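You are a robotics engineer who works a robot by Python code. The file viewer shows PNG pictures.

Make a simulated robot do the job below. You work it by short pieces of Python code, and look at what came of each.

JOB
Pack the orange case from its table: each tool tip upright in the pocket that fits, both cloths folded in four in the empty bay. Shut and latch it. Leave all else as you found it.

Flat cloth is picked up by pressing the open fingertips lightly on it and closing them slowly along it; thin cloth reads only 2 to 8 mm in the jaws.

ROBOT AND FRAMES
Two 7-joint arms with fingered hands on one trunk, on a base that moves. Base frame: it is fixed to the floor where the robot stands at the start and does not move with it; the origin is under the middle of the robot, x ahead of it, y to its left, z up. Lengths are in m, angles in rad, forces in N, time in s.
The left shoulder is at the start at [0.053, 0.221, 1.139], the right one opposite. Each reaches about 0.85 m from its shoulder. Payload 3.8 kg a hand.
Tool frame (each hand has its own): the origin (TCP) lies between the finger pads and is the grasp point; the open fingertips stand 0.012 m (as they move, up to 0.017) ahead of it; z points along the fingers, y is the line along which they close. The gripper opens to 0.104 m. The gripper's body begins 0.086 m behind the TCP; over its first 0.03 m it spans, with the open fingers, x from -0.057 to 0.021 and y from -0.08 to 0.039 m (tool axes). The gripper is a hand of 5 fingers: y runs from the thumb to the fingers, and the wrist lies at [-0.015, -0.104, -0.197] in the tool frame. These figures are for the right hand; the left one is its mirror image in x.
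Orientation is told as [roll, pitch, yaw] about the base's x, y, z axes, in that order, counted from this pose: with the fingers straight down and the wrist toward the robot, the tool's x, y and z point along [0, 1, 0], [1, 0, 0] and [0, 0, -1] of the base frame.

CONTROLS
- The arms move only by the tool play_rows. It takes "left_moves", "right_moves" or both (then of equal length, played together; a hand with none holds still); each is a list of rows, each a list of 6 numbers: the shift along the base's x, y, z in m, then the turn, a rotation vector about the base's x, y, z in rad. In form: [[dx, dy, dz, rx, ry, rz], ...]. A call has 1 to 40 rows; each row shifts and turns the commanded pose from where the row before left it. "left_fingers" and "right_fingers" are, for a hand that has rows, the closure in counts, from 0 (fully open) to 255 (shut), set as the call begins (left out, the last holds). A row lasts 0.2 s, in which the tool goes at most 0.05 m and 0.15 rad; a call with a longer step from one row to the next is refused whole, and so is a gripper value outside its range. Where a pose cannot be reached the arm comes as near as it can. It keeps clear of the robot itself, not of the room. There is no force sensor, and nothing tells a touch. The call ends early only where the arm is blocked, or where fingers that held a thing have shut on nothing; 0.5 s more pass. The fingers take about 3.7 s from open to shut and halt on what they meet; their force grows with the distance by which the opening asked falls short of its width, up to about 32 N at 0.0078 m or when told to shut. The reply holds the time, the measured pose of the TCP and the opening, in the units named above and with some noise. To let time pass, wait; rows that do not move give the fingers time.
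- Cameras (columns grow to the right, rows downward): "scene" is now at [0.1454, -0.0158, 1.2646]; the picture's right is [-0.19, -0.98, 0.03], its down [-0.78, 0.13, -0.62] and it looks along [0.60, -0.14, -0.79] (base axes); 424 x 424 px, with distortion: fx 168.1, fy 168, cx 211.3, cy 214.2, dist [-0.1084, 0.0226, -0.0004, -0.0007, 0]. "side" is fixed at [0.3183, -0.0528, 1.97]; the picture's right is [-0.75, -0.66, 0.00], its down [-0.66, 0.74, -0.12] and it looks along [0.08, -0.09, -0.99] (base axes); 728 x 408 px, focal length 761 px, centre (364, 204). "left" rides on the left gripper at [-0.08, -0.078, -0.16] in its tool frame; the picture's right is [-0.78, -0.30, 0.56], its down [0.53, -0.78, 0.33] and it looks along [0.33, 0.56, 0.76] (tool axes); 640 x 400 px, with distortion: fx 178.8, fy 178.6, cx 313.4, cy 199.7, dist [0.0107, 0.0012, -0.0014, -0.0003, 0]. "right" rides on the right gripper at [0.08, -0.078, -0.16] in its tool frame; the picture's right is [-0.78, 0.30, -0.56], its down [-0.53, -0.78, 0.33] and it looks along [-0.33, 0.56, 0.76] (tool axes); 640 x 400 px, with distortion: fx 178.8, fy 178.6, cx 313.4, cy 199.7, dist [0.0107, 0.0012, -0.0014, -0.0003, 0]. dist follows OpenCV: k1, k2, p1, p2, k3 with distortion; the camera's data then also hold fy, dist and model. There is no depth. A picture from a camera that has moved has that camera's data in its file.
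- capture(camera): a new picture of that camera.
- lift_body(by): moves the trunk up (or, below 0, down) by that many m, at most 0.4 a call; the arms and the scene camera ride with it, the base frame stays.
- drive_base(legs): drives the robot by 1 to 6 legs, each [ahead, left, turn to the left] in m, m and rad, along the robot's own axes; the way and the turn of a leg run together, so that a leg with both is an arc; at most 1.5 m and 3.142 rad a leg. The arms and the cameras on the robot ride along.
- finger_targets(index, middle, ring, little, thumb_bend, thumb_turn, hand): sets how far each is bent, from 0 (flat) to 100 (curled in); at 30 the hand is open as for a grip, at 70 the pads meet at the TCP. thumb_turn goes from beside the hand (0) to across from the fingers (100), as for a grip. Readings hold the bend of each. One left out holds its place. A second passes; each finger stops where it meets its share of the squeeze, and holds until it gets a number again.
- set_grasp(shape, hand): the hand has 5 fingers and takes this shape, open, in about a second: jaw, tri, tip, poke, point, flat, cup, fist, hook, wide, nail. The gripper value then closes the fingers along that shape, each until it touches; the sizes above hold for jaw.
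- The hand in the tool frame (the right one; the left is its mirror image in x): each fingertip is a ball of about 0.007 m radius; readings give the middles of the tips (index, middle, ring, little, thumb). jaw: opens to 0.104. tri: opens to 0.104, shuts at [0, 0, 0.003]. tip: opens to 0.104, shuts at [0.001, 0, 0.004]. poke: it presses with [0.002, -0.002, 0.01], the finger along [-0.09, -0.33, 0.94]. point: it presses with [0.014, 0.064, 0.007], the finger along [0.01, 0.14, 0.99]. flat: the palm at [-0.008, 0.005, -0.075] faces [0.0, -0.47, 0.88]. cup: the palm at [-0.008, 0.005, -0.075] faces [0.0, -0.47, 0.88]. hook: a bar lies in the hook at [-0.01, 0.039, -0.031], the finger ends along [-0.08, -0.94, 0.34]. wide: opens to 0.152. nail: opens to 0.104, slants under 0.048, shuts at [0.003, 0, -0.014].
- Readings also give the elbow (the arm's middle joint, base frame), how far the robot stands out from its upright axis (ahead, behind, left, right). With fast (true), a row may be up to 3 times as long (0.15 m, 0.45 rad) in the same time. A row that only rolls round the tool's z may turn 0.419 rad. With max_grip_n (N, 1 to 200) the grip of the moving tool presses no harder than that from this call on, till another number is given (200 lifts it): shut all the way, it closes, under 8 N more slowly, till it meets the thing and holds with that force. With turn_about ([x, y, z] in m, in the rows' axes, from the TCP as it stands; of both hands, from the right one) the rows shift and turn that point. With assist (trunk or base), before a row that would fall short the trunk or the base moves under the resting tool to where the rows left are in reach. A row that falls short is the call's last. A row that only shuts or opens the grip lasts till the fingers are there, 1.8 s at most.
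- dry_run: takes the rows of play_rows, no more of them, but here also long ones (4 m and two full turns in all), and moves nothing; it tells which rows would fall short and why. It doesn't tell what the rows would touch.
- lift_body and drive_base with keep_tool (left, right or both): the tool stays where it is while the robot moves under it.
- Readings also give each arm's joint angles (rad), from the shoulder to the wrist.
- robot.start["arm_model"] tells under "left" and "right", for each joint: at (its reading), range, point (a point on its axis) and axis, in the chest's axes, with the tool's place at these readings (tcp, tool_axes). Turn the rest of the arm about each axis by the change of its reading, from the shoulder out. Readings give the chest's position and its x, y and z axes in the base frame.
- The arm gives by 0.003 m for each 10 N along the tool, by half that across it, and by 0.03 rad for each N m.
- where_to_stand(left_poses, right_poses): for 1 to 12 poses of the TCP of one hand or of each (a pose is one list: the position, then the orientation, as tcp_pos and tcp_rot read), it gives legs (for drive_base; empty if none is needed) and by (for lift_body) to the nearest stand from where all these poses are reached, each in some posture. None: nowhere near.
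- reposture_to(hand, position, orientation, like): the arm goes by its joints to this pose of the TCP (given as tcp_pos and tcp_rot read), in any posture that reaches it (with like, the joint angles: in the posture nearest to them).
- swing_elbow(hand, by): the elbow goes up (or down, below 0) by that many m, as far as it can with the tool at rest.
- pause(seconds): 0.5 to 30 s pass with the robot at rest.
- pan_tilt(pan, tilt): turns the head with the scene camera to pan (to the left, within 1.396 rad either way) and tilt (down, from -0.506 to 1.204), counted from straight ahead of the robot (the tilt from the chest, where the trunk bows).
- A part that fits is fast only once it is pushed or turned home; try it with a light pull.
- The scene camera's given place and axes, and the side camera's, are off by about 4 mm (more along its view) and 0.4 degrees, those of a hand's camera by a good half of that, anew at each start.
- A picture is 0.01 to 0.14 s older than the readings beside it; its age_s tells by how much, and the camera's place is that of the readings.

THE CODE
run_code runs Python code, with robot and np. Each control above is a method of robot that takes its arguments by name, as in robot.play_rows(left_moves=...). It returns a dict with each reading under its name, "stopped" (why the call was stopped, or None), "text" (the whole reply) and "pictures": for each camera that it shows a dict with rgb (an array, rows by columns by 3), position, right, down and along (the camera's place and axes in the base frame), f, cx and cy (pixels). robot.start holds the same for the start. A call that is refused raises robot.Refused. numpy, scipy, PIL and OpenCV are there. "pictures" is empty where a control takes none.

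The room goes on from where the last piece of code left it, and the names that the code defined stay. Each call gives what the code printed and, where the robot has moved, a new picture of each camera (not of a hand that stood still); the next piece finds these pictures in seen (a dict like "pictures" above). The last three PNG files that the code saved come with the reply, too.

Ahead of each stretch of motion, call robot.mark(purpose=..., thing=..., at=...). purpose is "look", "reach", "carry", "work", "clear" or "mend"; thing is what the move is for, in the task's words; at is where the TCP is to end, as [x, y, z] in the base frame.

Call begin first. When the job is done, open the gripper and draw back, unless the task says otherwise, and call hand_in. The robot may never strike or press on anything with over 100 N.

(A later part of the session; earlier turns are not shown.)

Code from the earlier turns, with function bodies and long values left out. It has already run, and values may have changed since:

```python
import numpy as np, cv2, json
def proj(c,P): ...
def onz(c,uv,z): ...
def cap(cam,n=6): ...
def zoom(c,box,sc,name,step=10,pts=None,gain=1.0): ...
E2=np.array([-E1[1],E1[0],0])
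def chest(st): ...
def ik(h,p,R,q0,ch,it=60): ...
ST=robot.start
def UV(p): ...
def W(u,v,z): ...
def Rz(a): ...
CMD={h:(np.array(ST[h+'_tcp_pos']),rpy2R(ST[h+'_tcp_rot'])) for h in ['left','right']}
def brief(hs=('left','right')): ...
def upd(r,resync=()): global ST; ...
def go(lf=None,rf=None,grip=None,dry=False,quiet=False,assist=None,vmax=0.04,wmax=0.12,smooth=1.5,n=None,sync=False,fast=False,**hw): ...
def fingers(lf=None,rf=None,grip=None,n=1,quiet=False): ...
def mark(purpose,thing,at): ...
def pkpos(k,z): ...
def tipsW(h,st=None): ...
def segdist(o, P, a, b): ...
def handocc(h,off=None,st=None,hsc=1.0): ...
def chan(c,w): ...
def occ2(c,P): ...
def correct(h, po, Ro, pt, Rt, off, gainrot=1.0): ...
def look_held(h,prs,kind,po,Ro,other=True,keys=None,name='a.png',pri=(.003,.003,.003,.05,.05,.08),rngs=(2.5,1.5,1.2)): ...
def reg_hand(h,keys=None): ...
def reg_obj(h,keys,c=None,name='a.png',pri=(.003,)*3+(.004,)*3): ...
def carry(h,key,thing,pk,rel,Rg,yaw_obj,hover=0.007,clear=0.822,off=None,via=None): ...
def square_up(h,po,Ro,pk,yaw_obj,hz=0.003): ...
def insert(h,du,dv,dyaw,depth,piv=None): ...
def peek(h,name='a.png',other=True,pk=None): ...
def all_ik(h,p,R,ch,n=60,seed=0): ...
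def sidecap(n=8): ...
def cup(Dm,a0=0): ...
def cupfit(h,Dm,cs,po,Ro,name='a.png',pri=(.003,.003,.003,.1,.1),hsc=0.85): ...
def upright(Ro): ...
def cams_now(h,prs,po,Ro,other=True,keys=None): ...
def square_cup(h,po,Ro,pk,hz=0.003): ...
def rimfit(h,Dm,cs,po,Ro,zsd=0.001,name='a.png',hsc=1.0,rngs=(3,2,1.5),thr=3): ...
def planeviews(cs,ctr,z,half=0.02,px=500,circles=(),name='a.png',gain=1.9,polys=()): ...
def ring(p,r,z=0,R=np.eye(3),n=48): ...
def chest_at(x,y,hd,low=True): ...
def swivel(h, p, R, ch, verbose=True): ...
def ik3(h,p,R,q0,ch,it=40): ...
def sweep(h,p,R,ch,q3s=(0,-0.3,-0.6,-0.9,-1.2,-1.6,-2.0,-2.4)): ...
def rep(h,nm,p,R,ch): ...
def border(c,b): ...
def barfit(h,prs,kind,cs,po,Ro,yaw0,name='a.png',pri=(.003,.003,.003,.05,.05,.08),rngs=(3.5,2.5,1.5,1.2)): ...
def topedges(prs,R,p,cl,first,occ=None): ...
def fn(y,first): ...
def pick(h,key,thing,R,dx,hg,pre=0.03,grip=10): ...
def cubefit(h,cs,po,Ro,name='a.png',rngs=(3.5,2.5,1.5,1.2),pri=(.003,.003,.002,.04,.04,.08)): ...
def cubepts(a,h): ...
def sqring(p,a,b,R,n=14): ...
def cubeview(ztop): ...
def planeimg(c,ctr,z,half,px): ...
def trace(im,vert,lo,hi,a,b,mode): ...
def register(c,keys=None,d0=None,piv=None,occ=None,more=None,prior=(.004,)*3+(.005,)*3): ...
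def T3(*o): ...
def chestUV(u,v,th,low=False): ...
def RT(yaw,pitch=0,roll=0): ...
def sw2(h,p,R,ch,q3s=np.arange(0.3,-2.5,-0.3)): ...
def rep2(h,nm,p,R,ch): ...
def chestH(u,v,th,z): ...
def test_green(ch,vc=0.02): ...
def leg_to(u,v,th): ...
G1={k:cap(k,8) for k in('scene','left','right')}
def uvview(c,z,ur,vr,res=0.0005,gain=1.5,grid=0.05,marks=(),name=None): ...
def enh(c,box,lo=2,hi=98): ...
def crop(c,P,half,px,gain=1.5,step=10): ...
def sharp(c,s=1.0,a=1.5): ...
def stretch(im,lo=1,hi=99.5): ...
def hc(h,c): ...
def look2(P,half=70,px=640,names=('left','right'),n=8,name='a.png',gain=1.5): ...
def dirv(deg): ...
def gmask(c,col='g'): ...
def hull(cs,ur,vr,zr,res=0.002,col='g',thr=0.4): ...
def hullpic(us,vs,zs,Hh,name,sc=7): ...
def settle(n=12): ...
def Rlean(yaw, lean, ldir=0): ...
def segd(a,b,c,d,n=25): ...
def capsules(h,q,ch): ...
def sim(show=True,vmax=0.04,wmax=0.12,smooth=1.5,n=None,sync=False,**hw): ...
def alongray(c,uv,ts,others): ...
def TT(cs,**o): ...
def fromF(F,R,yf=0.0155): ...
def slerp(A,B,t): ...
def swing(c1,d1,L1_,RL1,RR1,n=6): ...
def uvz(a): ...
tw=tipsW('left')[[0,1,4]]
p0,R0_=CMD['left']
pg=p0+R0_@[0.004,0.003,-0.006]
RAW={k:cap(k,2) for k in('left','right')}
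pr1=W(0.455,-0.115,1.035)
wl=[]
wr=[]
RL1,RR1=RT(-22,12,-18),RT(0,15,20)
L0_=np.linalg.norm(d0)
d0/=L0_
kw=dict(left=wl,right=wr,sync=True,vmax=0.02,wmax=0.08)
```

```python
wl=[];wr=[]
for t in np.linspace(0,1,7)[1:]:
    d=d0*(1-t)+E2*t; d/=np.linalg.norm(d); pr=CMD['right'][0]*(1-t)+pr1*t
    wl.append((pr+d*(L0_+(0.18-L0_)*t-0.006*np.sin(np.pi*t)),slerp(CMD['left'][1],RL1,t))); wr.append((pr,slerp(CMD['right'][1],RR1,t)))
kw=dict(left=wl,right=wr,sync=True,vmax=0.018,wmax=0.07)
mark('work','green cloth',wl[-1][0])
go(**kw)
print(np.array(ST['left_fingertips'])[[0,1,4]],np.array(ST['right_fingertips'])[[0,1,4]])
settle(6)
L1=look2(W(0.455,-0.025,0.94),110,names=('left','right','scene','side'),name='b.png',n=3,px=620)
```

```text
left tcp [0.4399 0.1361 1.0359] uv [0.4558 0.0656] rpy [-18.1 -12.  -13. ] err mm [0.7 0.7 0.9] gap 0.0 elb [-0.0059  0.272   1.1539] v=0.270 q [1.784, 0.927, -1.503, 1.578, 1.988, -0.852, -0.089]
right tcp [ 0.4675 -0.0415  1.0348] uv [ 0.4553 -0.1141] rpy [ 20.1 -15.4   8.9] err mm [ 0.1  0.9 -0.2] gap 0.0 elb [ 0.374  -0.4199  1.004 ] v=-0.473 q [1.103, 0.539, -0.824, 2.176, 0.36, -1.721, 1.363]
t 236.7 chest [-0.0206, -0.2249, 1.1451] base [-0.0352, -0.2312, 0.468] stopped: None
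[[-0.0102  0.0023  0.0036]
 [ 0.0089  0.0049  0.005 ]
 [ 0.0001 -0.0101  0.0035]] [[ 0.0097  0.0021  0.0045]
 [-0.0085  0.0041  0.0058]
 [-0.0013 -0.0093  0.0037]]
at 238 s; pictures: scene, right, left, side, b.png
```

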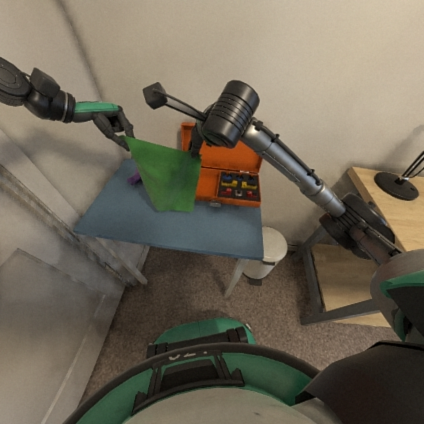

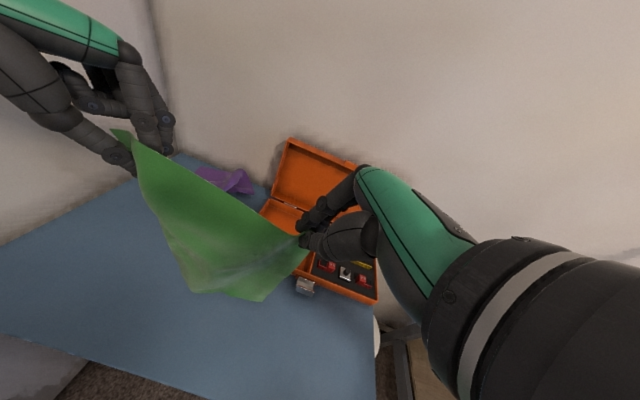

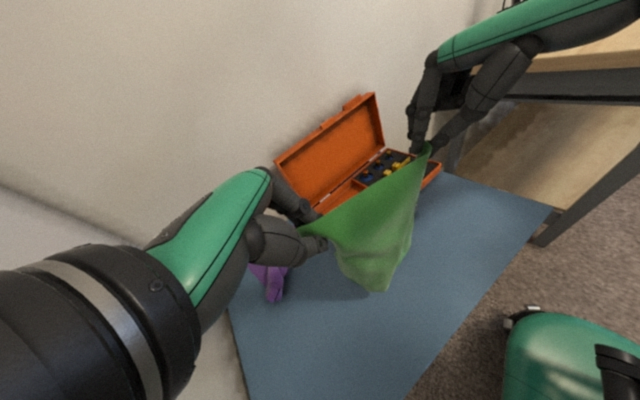

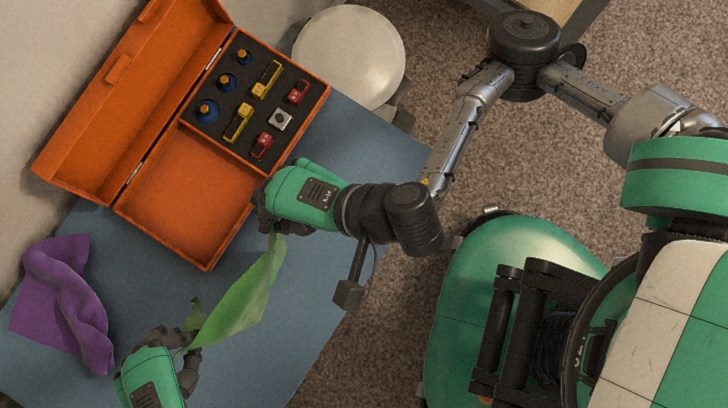

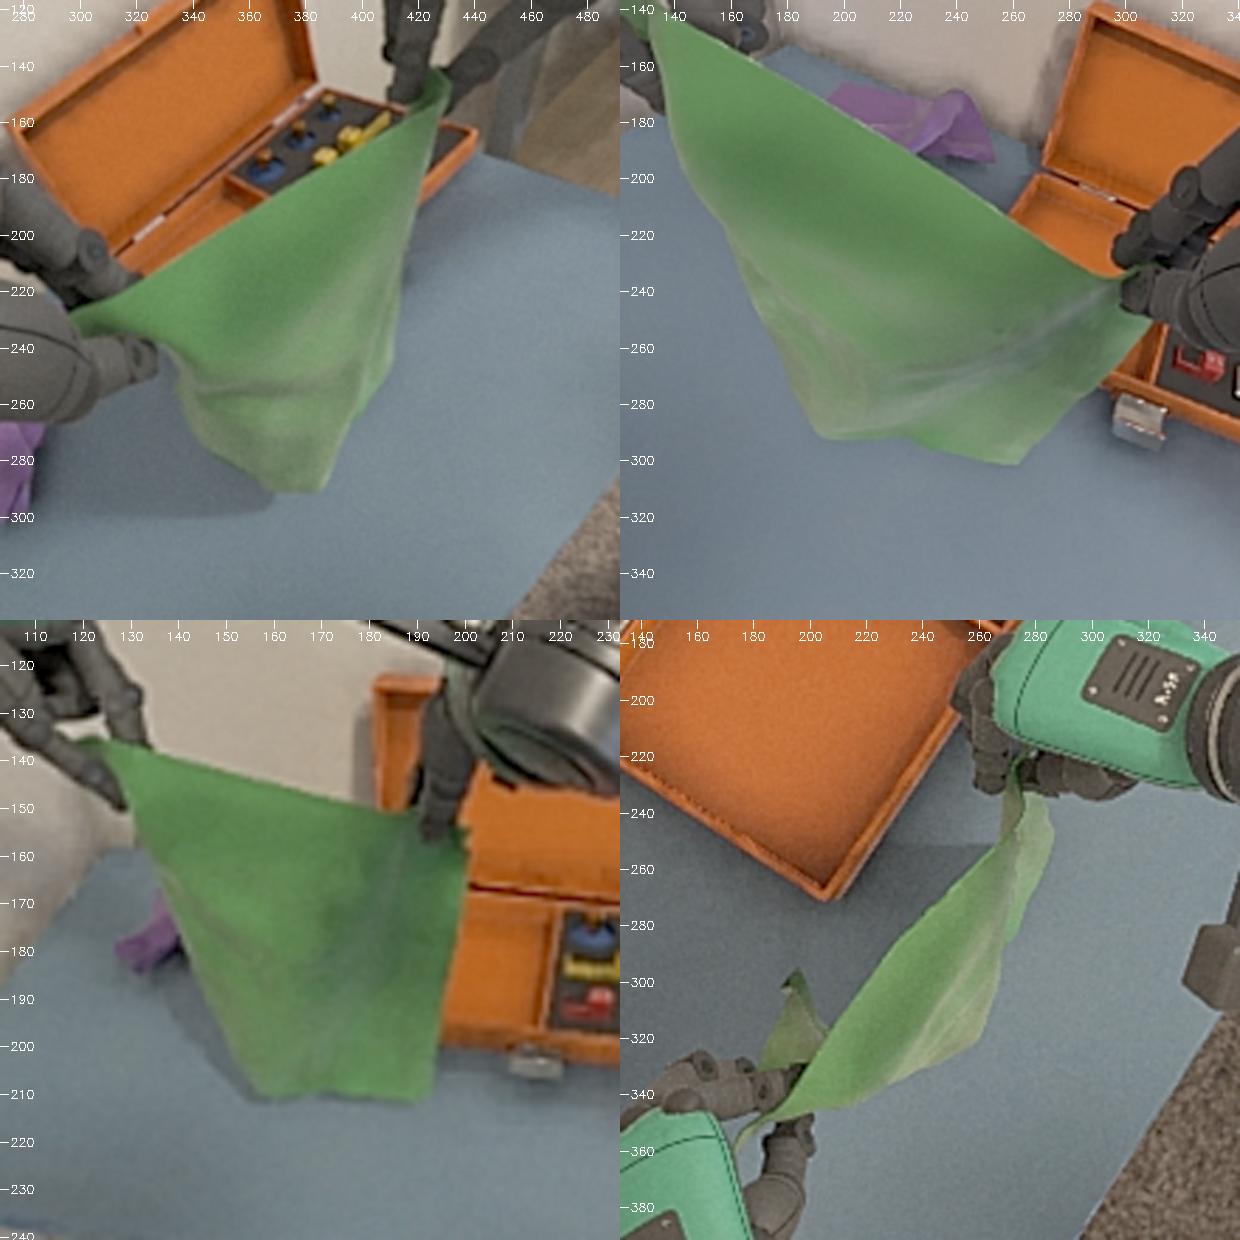

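```python
RAW={k:cap(k,6) for k in('left','right','scene')}; RAW['side']=sidecap(6)
PO={'right':np.array([1.5,1.2]),'left':np.array([1.5,-1.2]),'scene':np.array([2.3,0])}
a=zoom(sharp(RAW['right']),(95,115,335,315),5,'a.png',gain=1.5,step=20)
b=zoom(sharp(RAW['side']),(160,210,300,375),6,'b.png',gain=1.5)
c=zoom(sharp(RAW['left']),(280,130,450,305),6,'c.png',gain=1.5)
print(UV(tipsW('left')[[0,1,4]].mean(0)),tipsW('left')[[0,1,4]].mean(0)[2],UV(tipsW('right')[[0,1,4]].mean(0)),tipsW('right')[[0,1,4]].mean(0)[2])
print('TL');p1=TT(RAW,right=(110,129),side=(172,362),scene=(118,135))
print('BR');p2=TT(RAW,right=(261,301),side=(272,285),scene=(192,211))
print('fold');p3=TT(RAW,right=(192,292),side=(261,319),scene=(157,211),left=(385,291))
```

```text
[0.455  0.0642] 1.032070832866104 [ 0.4554 -0.1125] 1.0302897817011913
TL
[0.4556 0.0868] 1.063 [3.1, 0.9, 1.1]
BR
[ 0.4411 -0.0779] 0.807 [11.1, 25.3, 6.3]
fold
[0.4207 0.0184] 0.808 [1.0, 1.6, 0.6, 1.4]
at 238 s; pictures: a.png, b.png, c.png
```

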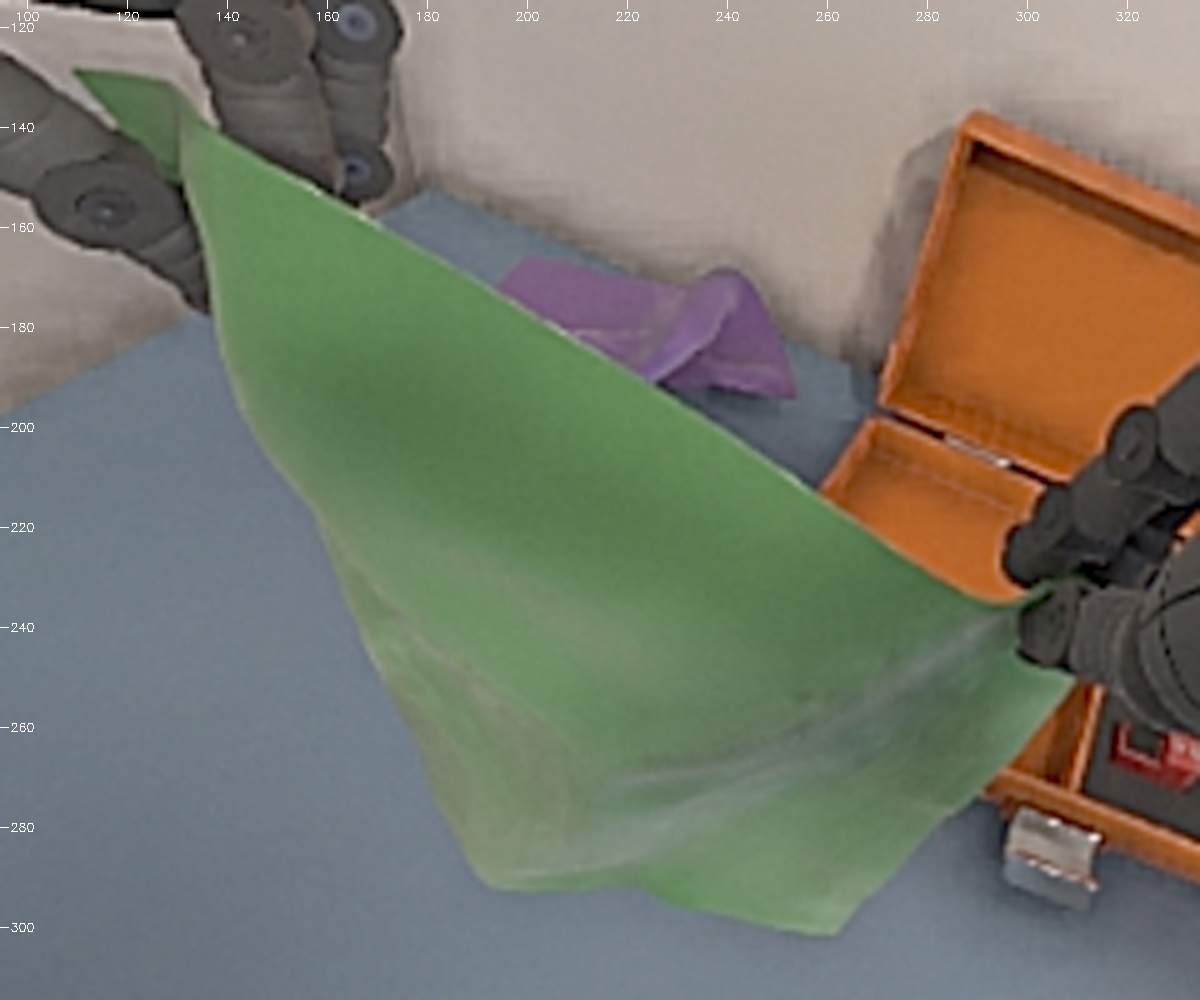

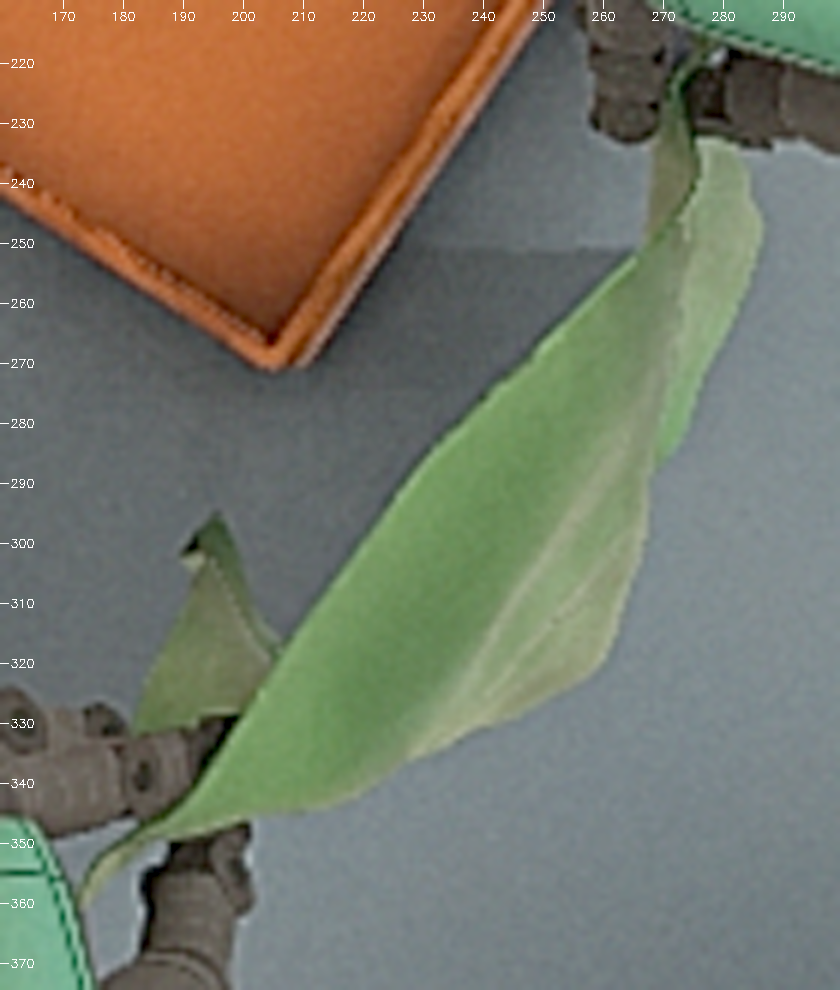

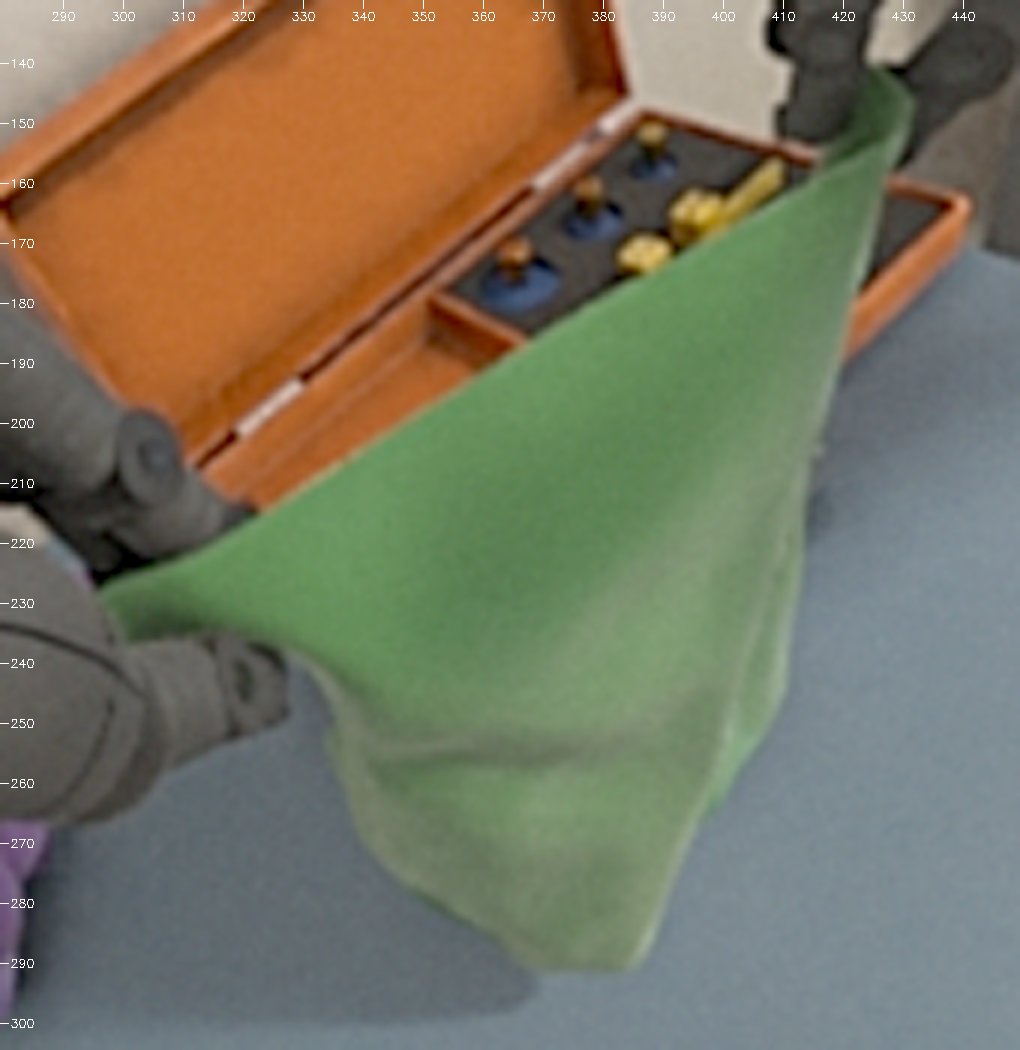

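```python
kw=dict(left=[(W(0.452,0.077,1.02),RT(6,5,-18),0.004)],right=[(W(0.452,-0.115,1.037),RT(0,8,20))],wmax=0.06)
o=sim(**kw)
go(**kw)
print(np.array(ST['left_fingertips'])[[0,1,4]],np.array(ST['right_fingertips'])[[0,1,4]])
settle(6)
L1=look2(W(0.455,-0.025,0.94),110,names=('left','right','scene','side'),name='b.png',n=3,px=620)
```

```text
left N 10 err 0.0000 q [ 1.95  0.96 -1.7   1.79  1.47 -0.84  0.8 ] elbow [0.02 0.27] 1.18 wrist [0.32 0.14] 1.19
right N 10 err 0.0000 q [ 1.12  0.5  -0.76  2.12  0.49 -1.78  1.35] elbow [ 0.31 -0.46] 1.01 wrist [ 0.32 -0.2 ] 1.2
arm-arm (0.079, 9, 'cam', 'cam') left max v 0.352 lowest over table (1.051, 9, 'left', 'palm')
left tcp [0.4345 0.1468 1.0211] uv [0.4521 0.077 ] rpy [-18.2  -4.8  15. ] err mm [0.1 0.  1.1] gap 0.0 elb [-0.0189  0.2729  1.175 ] v=0.272 q [1.925, 0.963, -1.665, 1.782, 1.468, -0.859, 0.785]
right tcp [ 0.4642 -0.0413  1.0369] uv [ 0.452  -0.1134] rpy [19.9 -8.4  9.1] err mm [-0.2  1.6 -0.1] gap 0.0 elb [ 0.3761 -0.4081  1.0068] v=-0.462 q [1.124, 0.496, -0.766, 2.115, 0.478, -1.784, 1.344]
t 240.8 chest [-0.0208, -0.225, 1.1451] base [-0.0352, -0.2312, 0.468] stopped: None
[[-0.0102  0.0023  0.0036]
 [ 0.0091  0.0041  0.0048]
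 [ 0.0012 -0.0106  0.0045]] [[ 0.0097  0.0021  0.0045]
 [-0.0085  0.0041  0.0058]
 [-0.0013 -0.0093  0.0037]]
at 241 s; pictures: scene, right, left, side, b.png
```

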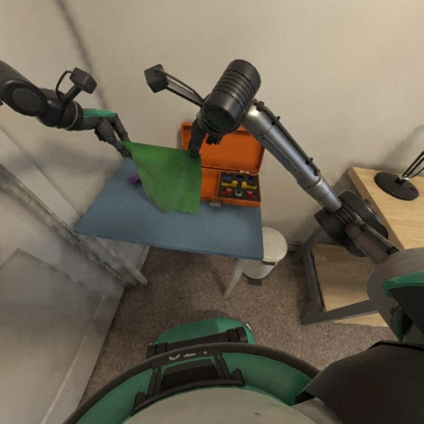

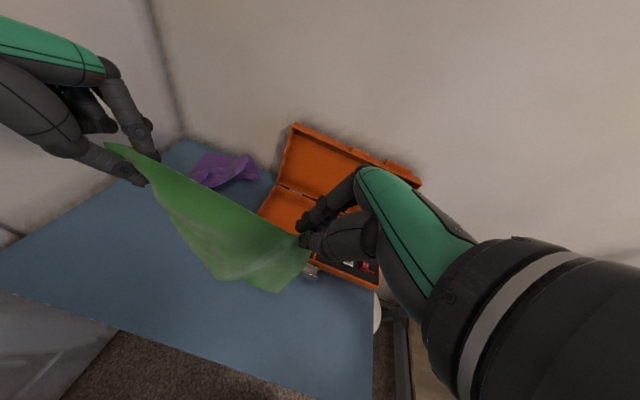

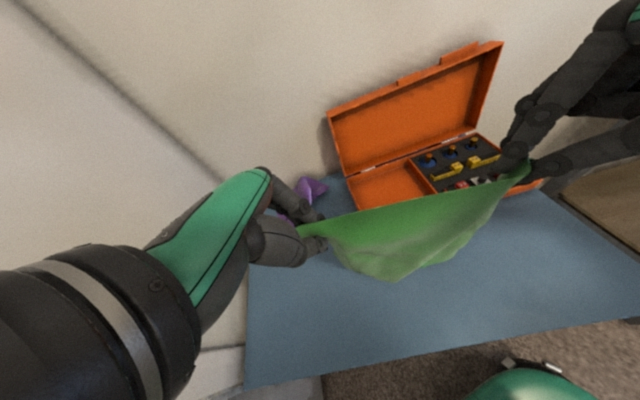

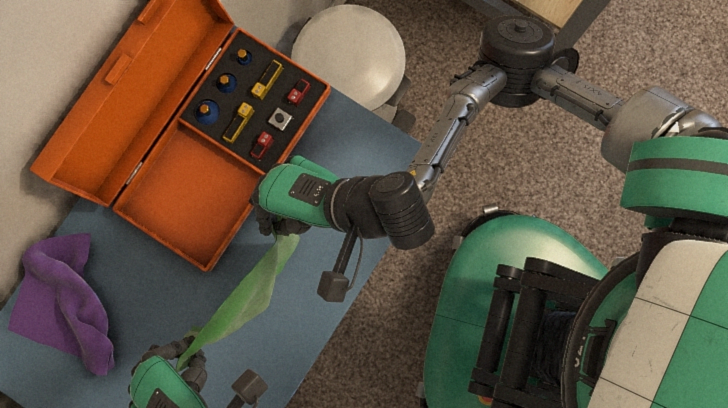

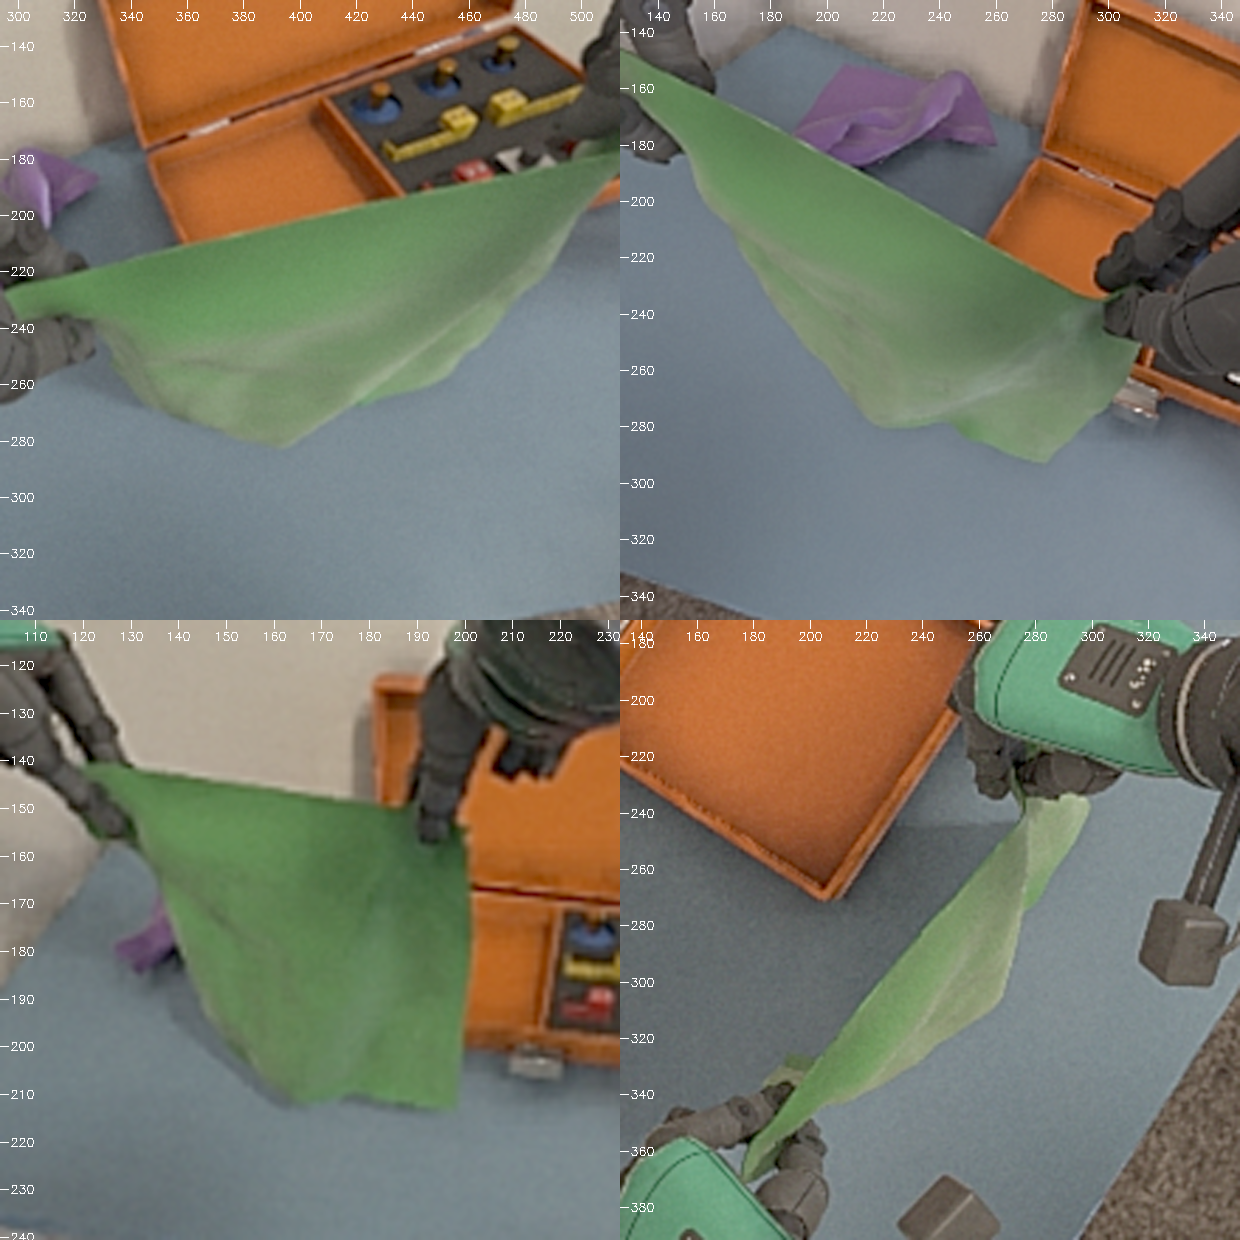

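```python
def test_bay(ch):
    rep2('left','hi',W(0.50,0.045,1.0),RT(0,15,-15),ch)
    rep2('left','far',W(0.69,0.045,0.87),RT(0,25,-15),ch)
    rep2('left','rel',W(0.575,0.045,0.805),RT(0,35,-15),ch)
    rep2('right','hi',W(0.50,-0.147,1.015),RT(0,15,15),ch)
    rep2('right','far',W(0.69,-0.147,0.87),RT(0,25,15),ch)
    rep2('right','rel',W(0.565,-0.147,0.79),RT(0,35,15),ch)
    rep2('right','2a',W(0.62,0.05,0.78),RT(90,-30),ch)
    rep2('right','2b',W(0.62,-0.14,0.79),RT(90,40),ch)
    rep2('left','FL',W(0.73,0.235,0.773),RT(20,3),ch)
    rep2('left','R',W(0.715,0.07,0.773),RT(-20,3),ch)
    rep2('right','R',W(0.715,0.07,0.773),RT(40,3),ch)
for bu,bv,th in [(0.02,-0.19,14),(0.04,-0.16,12)]:
    print('base',bu,bv,th); test_bay(chestUV(bu,bv,th))
```

```text
base 0.02 -0.19 14
   l hi     0.0:v0.05 z0.89 q6-1.7 | -0.3:v0.22 z0.94 q6-1.4 | -0.6:v0.29 z1.01 q6-1.2 | -0.9:v0.31 z1.07 q6-1.0 | -1.2:v0.32 z1.10 q6-0.9 | -1.5:v0.32 z1.14 q6-0.8
   l far    0.3:v-0.01 z0.93 q6-1.0 | 0.0:v0.05 z0.91 q6-0.9 | -0.3:v0.11 z0.92 q6-0.8 | -0.6:v0.17 z0.94 q6-0.7 | -0.9:v0.20 z0.98 q6-0.6 | -1.2:v0.23 z1.02 q6-0.5
   l rel    0.0:v0.03 z0.85 q6-0.7 | -0.3:v0.13 z0.86 q6-0.5 | -0.6:v0.21 z0.90 q6-0.4 | -0.9:v0.25 z0.95 q6-0.3 | -1.2:v0.27 z0.98 q6-0.4 | -1.5:v0.28 z1.02 q6-0.4
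   r hi     -0.6:v-0.44 z0.93 q6-1.9 | -0.9:v-0.51 z1.02 q6-1.8 | -1.2:v-0.53 z1.09 q6-1.7 | -1.5:v-0.54 z1.15 q6-1.5 | -1.8:v-0.54 z1.21 q6-1.4 | -2.1:v-0.53 z1.27 q6-1.2
   r far    0.0:v-0.28 z0.88 q6-0.9 | -0.3:v-0.38 z0.88 q6-1.0 | -0.6:v-0.45 z0.91 q6-1.0 | -0.9:v-0.49 z0.96 q6-1.0 | -1.2:v-0.50 z1.01 q6-1.0 | -1.5:v-0.51 z1.05 q6-1.0
   r rel    -0.3:v-0.37 z0.85 q6-0.6 | -0.6:v-0.47 z0.86 q6-0.8 | -0.9:v-0.51 z0.90 q6-1.0 | -1.2:v-0.53 z0.93 q6-1.1 | -1.5:v-0.53 z0.97 q6-1.2 | -1.8:v-0.51 z1.01 q6-1.3
   r 2a     
   r 2b     0.3:v-0.35 z0.91 q6-1.6 | 0.0:v-0.39 z0.91 q6-1.4 | -0.3:v-0.43 z0.92 q6-1.3 | -0.6:v-0.46 z0.94 q6-1.1 | -0.9:v-0.48 z0.97 q6-1.0 | -1.2:v-0.49 z0.99 q6-1.0
   l FL     
   l R      
   r R      
base 0.04 -0.16 12
   l hi     0.0:v0.03 z0.88 q6-1.8 | -0.3:v0.24 z0.93 q6-1.5 | -0.6:v0.32 z1.01 q6-1.2 | -0.9:v0.34 z1.07 q6-1.1 | -1.2:v0.35 z1.11 q6-1.0 | -1.5:v0.35 z1.14 q6-0.9
   l far    0.0:v0.05 z0.89 q6-1.0 | -0.3:v0.13 z0.90 q6-0.9 | -0.6:v0.20 z0.93 q6-0.7 | -0.9:v0.24 z0.97 q6-0.6 | -1.2:v0.26 z1.02 q6-0.5 | -1.5:v0.27 z1.06 q6-0.5
   l rel    0.0:v0.03 z0.85 q6-0.7 | -0.3:v0.16 z0.86 q6-0.5 | -0.6:v0.24 z0.90 q6-0.4 | -0.9:v0.28 z0.95 q6-0.4 | -1.2:v0.30 z0.98 q6-0.5 | -1.5:v0.31 z1.02 q6-0.6
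   r hi     -0.6:v-0.44 z0.93 q6-1.9 | -0.9:v-0.51 z1.03 q6-1.8 | -1.2:v-0.53 z1.09 q6-1.6 | -1.5:v-0.54 z1.15 q6-1.5 | -1.8:v-0.54 z1.20 q6-1.4 | -2.1:v-0.53 z1.26 q6-1.2
   r far    0.0:v-0.26 z0.87 q6-0.9 | -0.3:v-0.37 z0.87 q6-1.0 | -0.6:v-0.45 z0.91 q6-1.0 | -0.9:v-0.49 z0.96 q6-1.0 | -1.2:v-0.50 z1.01 q6-1.0 | -1.5:v-0.51 z1.05 q6-1.0
   r rel    -0.3:v-0.37 z0.85 q6-0.5 | -0.6:v-0.47 z0.87 q6-0.8 | -0.9:v-0.51 z0.90 q6-1.0 | -1.2:v-0.52 z0.94 q6-1.1 | -1.5:v-0.52 z0.98 q6-1.2 | -1.8:v-0.51 z1.01 q6-1.3
   r 2a     
   r 2b     0.3:v-0.34 z0.90 q6-1.6 | 0.0:v-0.38 z0.90 q6-1.5 | -0.3:v-0.42 z0.91 q6-1.3 | -0.6:v-0.46 z0.94 q6-1.1 | -0.9:v-0.48 z0.96 q6-1.0 | -1.2:v-0.49 z0.99 q6-1.0
   l FL     0.3:v0.12 z1.01 q6-0.8 | 0.0:v0.13 z1.01 q6-0.8 | -0.3:v0.15 z1.01 q6-0.8 | -0.6:v0.16 z1.02 q6-0.8 | -0.9:v0.17 z1.03 q6-0.8 | -1.2:v0.18 z1.04 q6-0.7
   l R      0.3:v0.06 z0.98 q6-1.0 | 0.0:v0.08 z0.97 q6-1.0 | -0.3:v0.11 z0.97 q6-1.0 | -0.6:v0.14 z0.98 q6-0.9 | -0.9:v0.16 z1.00 q6-0.8 | -1.2:v0.18 z1.02 q6-0.7
   r R
at 241 s; pictures: none, as the robot has not moved
```

```python
BU,BV,BT=0.04,-0.17,13
def ride_inv(p,R):
    x,y,hd=ST['robot x, y, heading']; b1=W(BU,BV,0); Rr=Rz(hd-np.radians(9+BT))
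    return np.array([x,y,0])+Rr@(p-b1), Rr@R
endL=(W(0.595,0.046,0.958),RT(4,15,-18)); endR=(W(0.595,-0.145,0.975),RT(0,15,20))
sL,sR=ride_inv(*endL),ride_inv(*endR); print(UV(sL[0]),UV(sR[0]),leg_to(BU,BV,BT))
kw=dict(left=[(sL[0],sL[1],0.012)],right=[(sR[0],sR[1],0.012)],sync=True)
o=sim(**kw)
rep2('left','now',*CMD['left'],chest(ST)); rep2('left','start',*sL,chest(ST))
ch1=chestUV(BU,BV,BT)
rep2('left','end',*endL,ch1)
rep2('left','2a',W(0.62,0.06,0.778),RT(-70,45),ch1)
rep2('left','2m',W(0.62,-0.03,0.89),RT(-70,15),ch1)
rep2('left','2b',W(0.62,-0.14,0.80),RT(-70,-10),ch1)
```

```text
[0.464 0.039] [ 0.48   -0.1514] [0.12102339057085489, 0.021481412351430904, -0.08402756456124755]
left N 8 err 0.0000 q [ 1.78  0.94 -1.73  1.93  0.87 -0.69  1.26] elbow [0.03 0.27] 1.15 wrist [0.31 0.09] 1.11
right N 8 err 0.0000 q [ 0.9   0.73 -0.75  2.19  0.4  -1.43  1.28] elbow [ 0.27 -0.54] 0.99 wrist [ 0.34 -0.25] 1.12
arm-arm (0.079, 5, 'cam', 'cam') left max v 0.352 lowest over table (0.987, 7, 'left', 'palm')
   l now    0.0:v0.07 z0.94 q6-1.8 | -0.3:v0.17 z0.97 q6-1.6 | -0.6:v0.23 z1.02 q6-1.4 | -0.9:v0.26 z1.07 q6-1.2 | -1.2:v0.27 z1.12 q6-1.1 | -1.5:v0.27 z1.15 q6-0.9
   l start  0.0:v-0.00 z0.89 q6-1.5 | -0.3:v0.13 z0.91 q6-1.3 | -0.6:v0.21 z0.97 q6-1.2 | -0.9:v0.25 z1.02 q6-1.0 | -1.2:v0.26 z1.07 q6-0.9 | -1.5:v0.27 z1.11 q6-0.8
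   l end    0.0:v0.04 z0.89 q6-1.5 | -0.3:v0.17 z0.91 q6-1.3 | -0.6:v0.25 z0.97 q6-1.2 | -0.9:v0.29 z1.02 q6-1.0 | -1.2:v0.31 z1.07 q6-0.9 | -1.5:v0.31 z1.11 q6-0.8
   l 2a     
   l 2m     0.3:v0.02 z0.97 q6-1.8 | 0.0:v0.07 z0.96 q6-1.7 | -0.3:v0.12 z0.96 q6-1.5 | -0.6:v0.17 z0.98 q6-1.3 | -0.9:v0.20 z1.01 q6-1.2 | -1.2:v0.22 z1.05 q6-1.0
   l 2b     -0.3:v0.00 z0.99 q6-1.5 | -0.6:v0.03 z1.00 q6-1.4 | -0.9:v0.06 z1.01 q6-1.3 | -1.2:v0.08 z1.04 q6-1.2 | -1.5:v0.08 z1.06 q6-1.1 | -1.8:v0.08 z1.09 q6-1.0
at 241 s; pictures: none, as the robot has not moved
```

```python
def cont(h,q0,p0,R0,p1,R1,ch,n=12):
    q=np.array(q0)
    for t in np.linspace(0,1,n+1)[1:]: q,ep,er,pts=ik(h,p0+(p1-p0)*t,slerp(R0,R1,t),q,ch)
    return q,ep,er,pts
s=sw2('left',*endL,ch1,q3s=[-0.3]); q0=s[0][0]
for yaw,pit in[(-70,45),(-55,45),(-40,45),(-70,35),(-90,35),(-20,45)]:
    q,ep,er,pts=cont('left',q0,*endL,W(0.62,0.06,0.778),RT(yaw,pit),ch1)
    print(yaw,pit,'err %.4f %.3f'%(ep,er),q.round(2),'elbow',UV(pts[3]).round(2),pts[3][2].round(2),'wrist',UV(pts[5]).round(2),pts[5][2].round(2))
```

```text
-70 45 err 0.0064 0.016 [ 1.11  0.17 -0.27  0.24  1.78 -1.49 -1.95] elbow [0.28 0.16] 1.0 wrist [0.55 0.26] 0.85
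-55 45 err 0.0000 0.000 [ 0.71  0.25 -0.2   0.9   1.8  -1.17 -1.65] elbow [0.2  0.16] 0.91 wrist [0.51 0.24] 0.84
-40 45 err 0.0000 0.000 [ 0.5   0.31 -0.25  1.25  1.79 -0.8  -1.49] elbow [0.14 0.16] 0.88 wrist [0.47 0.21] 0.84
-70 35 err 0.0000 0.000 [ 1.04  0.2  -0.31  0.48  1.65 -1.42 -1.76] elbow [0.27 0.16] 0.98 wrist [0.57 0.25] 0.88
-90 35 err 0.0355 0.088 [ 1.23  0.16 -0.57  0.22  1.78 -1.63 -1.96] elbow [0.3  0.15] 1.02 wrist [0.59 0.24] 0.9
-20 45 err 0.0000 0.000 [ 0.56  0.66 -0.82  1.52  1.05  0.04 -0.29] elbow [0.12 0.24] 0.92 wrist [0.42 0.15] 0.84
at 241 s; pictures: none, as the robot has not moved
```

```python
mark('carry','green cloth',sL[0])
r=robot.swing_elbow(hand='left',by=-0.2); upd(r); brief(['left'])
kw=dict(left=[(sL[0],sL[1],0.012)],right=[(sR[0],sR[1],0.012)],sync=True)
o=sim(**kw)
go(**kw)
print(np.array(ST['left_fingertips'])[[0,1,4]],np.array(ST['right_fingertips'])[[0,1,4]])
L1=look2(W(0.47,-0.05,0.87),110,names=('left','right','scene','side'),name='b.png',n=3,px=620)
```

```text
left tcp [0.435  0.1474 1.0206] uv [0.4527 0.0775] rpy [-17.9  -4.9  14.9] err mm [0.6 0.6 0.6] gap 0.0 elb [0.0492 0.1979 0.9809] v=0.188 q [0.983, 0.478, -0.363, 1.782, 0.85, -1.548, 0.471]
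t 243.5 chest [-0.0205, -0.2248, 1.1443] base [-0.0352, -0.2312, 0.468] stopped: None
left N 8 err 0.0000 q [ 0.74  0.46 -0.43  1.93  0.6  -1.26  0.55] elbow [0.04 0.17] 0.93 wrist [0.31 0.09] 1.11
right N 8 err 0.0000 q [ 0.9   0.73 -0.75  2.19  0.4  -1.43  1.27] elbow [ 0.27 -0.54] 0.98 wrist [ 0.34 -0.25] 1.12
arm-arm (0.079, 5, 'cam', 'cam') left max v 0.265 lowest over table (0.987, 7, 'left', 'palm')
left tcp [0.4517 0.1117 0.9586] uv [0.4636 0.0397] rpy [-18.  -15.   17.7] err mm [-0.5  0.6  0.6] gap 0.0 elb [0.0132 0.1711 0.93  ] v=0.167 q [0.73, 0.452, -0.414, 1.932, 0.599, -1.271, 0.538]
right tcp [ 0.4971 -0.0731  0.975 ] uv [ 0.4795 -0.15  ] rpy [ 20.2 -15.3  13.4] err mm [-0.7  1.3 -0. ] gap 0.0 elb [ 0.349  -0.4861  0.9829] v=-0.535 q [0.894, 0.724, -0.749, 2.194, 0.379, -1.436, 1.281]
t 245.8 chest [-0.0206, -0.2249, 1.1447] base [-0.0352, -0.2312, 0.468] stopped: None
[[-0.0102  0.0023  0.0036]
 [ 0.0091  0.0041  0.0048]
 [ 0.0012 -0.0106  0.0045]] [[ 0.0097  0.0021  0.0045]
 [-0.0085  0.0041  0.0058]
 [-0.0013 -0.0093  0.0037]]
at 246 s; pictures: scene, right, left, side, b.png
```

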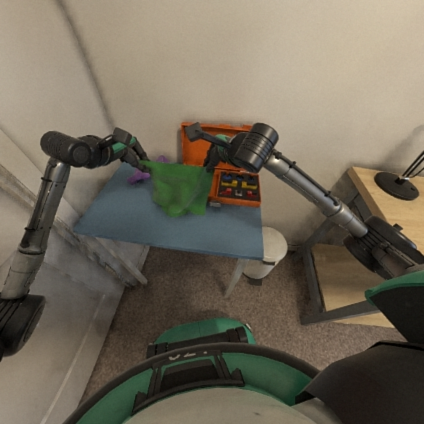

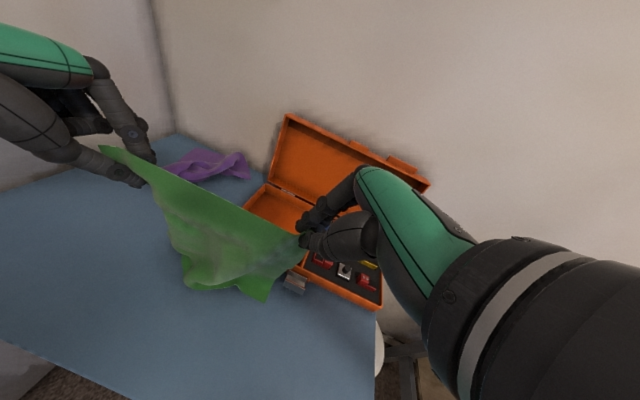

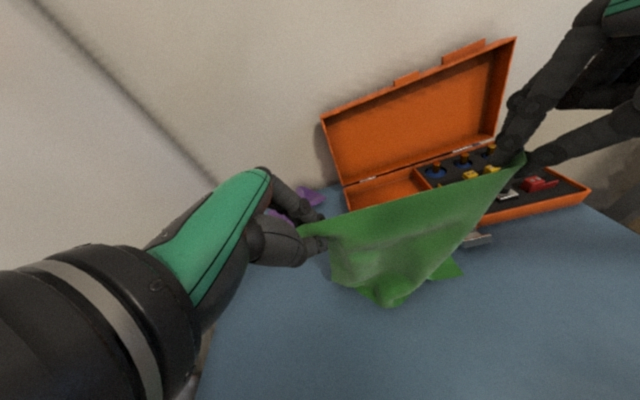

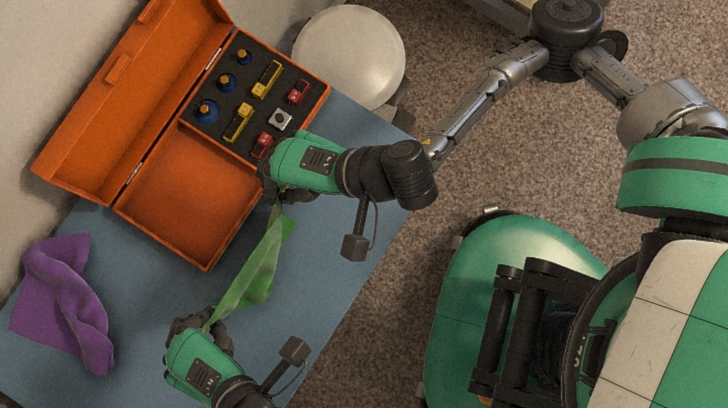

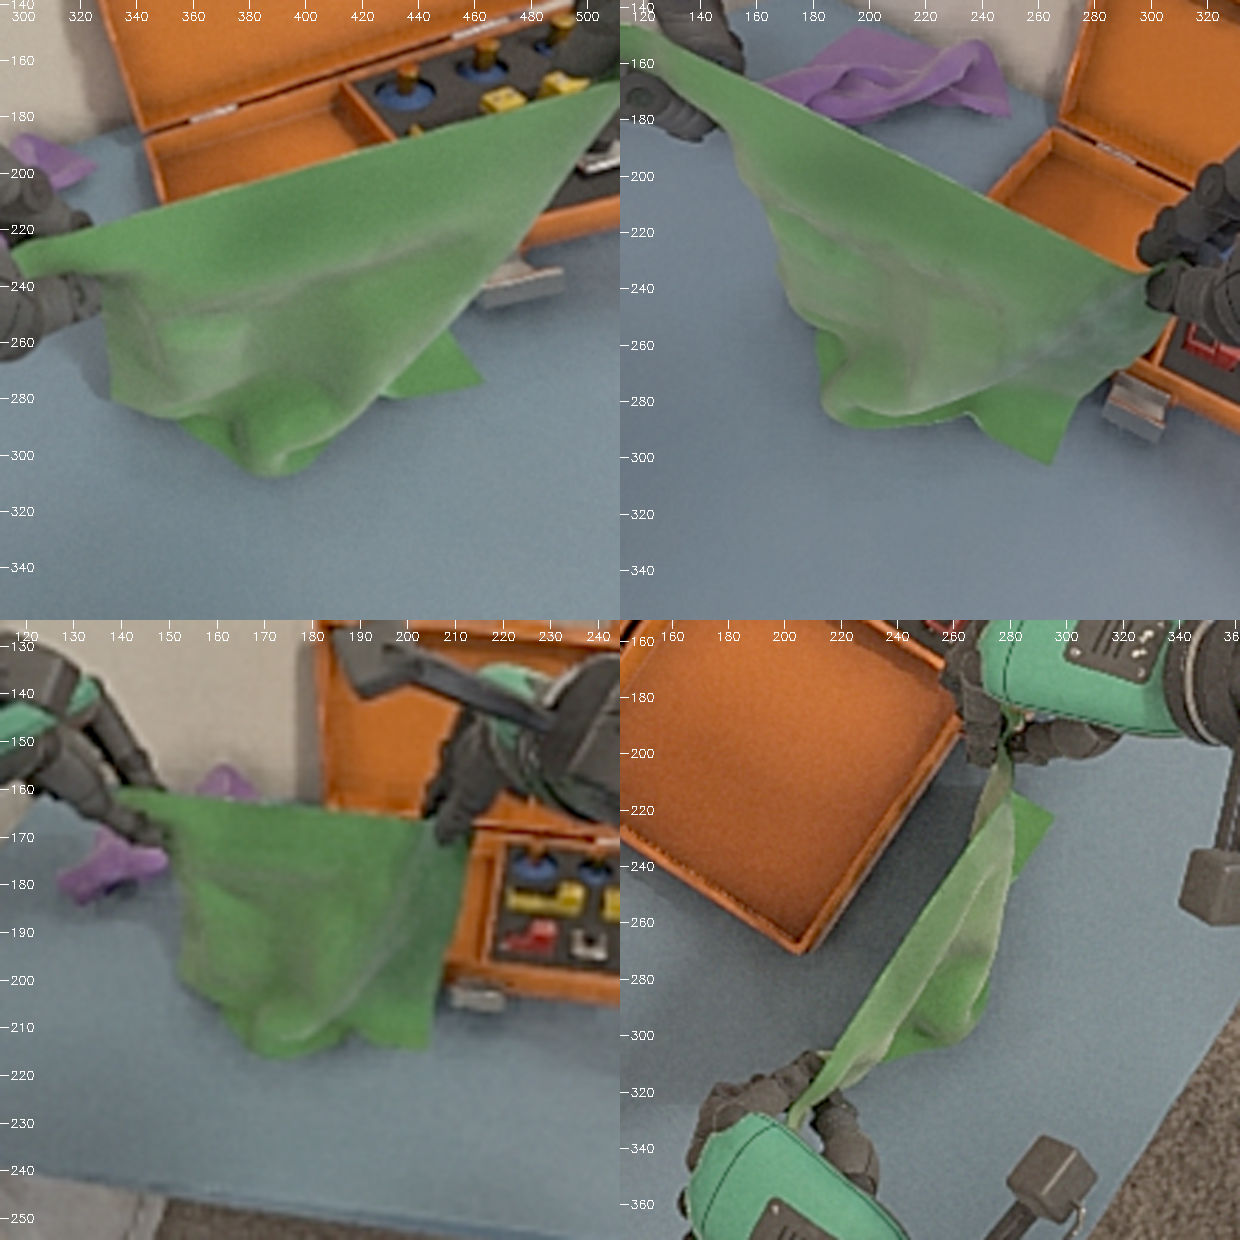

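```python
sd=G1['side']; x,y,hd=ST['robot x, y, heading']
out=[(425,400),(424,360),(432,310),(447,262),(462,232),(485,216),(510,215),(545,224),(580,242),(455,243),(490,208)]
for z in(0.15,0.25):
    print(z,[tuple((Rz(-hd)[:2,:2]@(np.ravel(onz(sd,np.array(p_,float),z))[:2]-[x,y])).round(3).tolist()) for p_ in out])
for bu,bv,bt in[(0.04,-0.17,13),(0.03,-0.16,12),(0.035,-0.15,11)]:
    b=W(bu,bv,0); print(bu,bv,bt,[(Rz(-np.radians(9+bt))[:2,:2]@(np.array(l)-b[:2])).round(3) for l in[(0.409,-0.244),(0.312,0.336)]])
zoom(sd,(400,180,640,408),4,'a.png',step=20)
```

```text
0.15 [(0.201, 0.2), (0.227, 0.112), (0.237, -0.006), (0.231, -0.125), (0.214, -0.204), (0.17, -0.256), (0.113, -0.274), (0.026, -0.274), (-0.064, -0.254), (0.224, -0.174), (0.163, -0.278)]
0.25 [(0.212, 0.189), (0.236, 0.106), (0.246, -0.006), (0.24, -0.118), (0.224, -0.193), (0.183, -0.242), (0.128, -0.258), (0.047, -0.259), (-0.039, -0.24), (0.233, -0.164), (0.176, -0.262)]
0.04 -0.17 13 [array([ 0.287, -0.205]), array([0.414, 0.369])]
0.03 -0.16 12 [array([ 0.298, -0.212]), array([0.416, 0.365])]
0.035 -0.15 11 [array([ 0.295, -0.215]), array([0.402, 0.363])]
at 246 s; pictures: a.png
```

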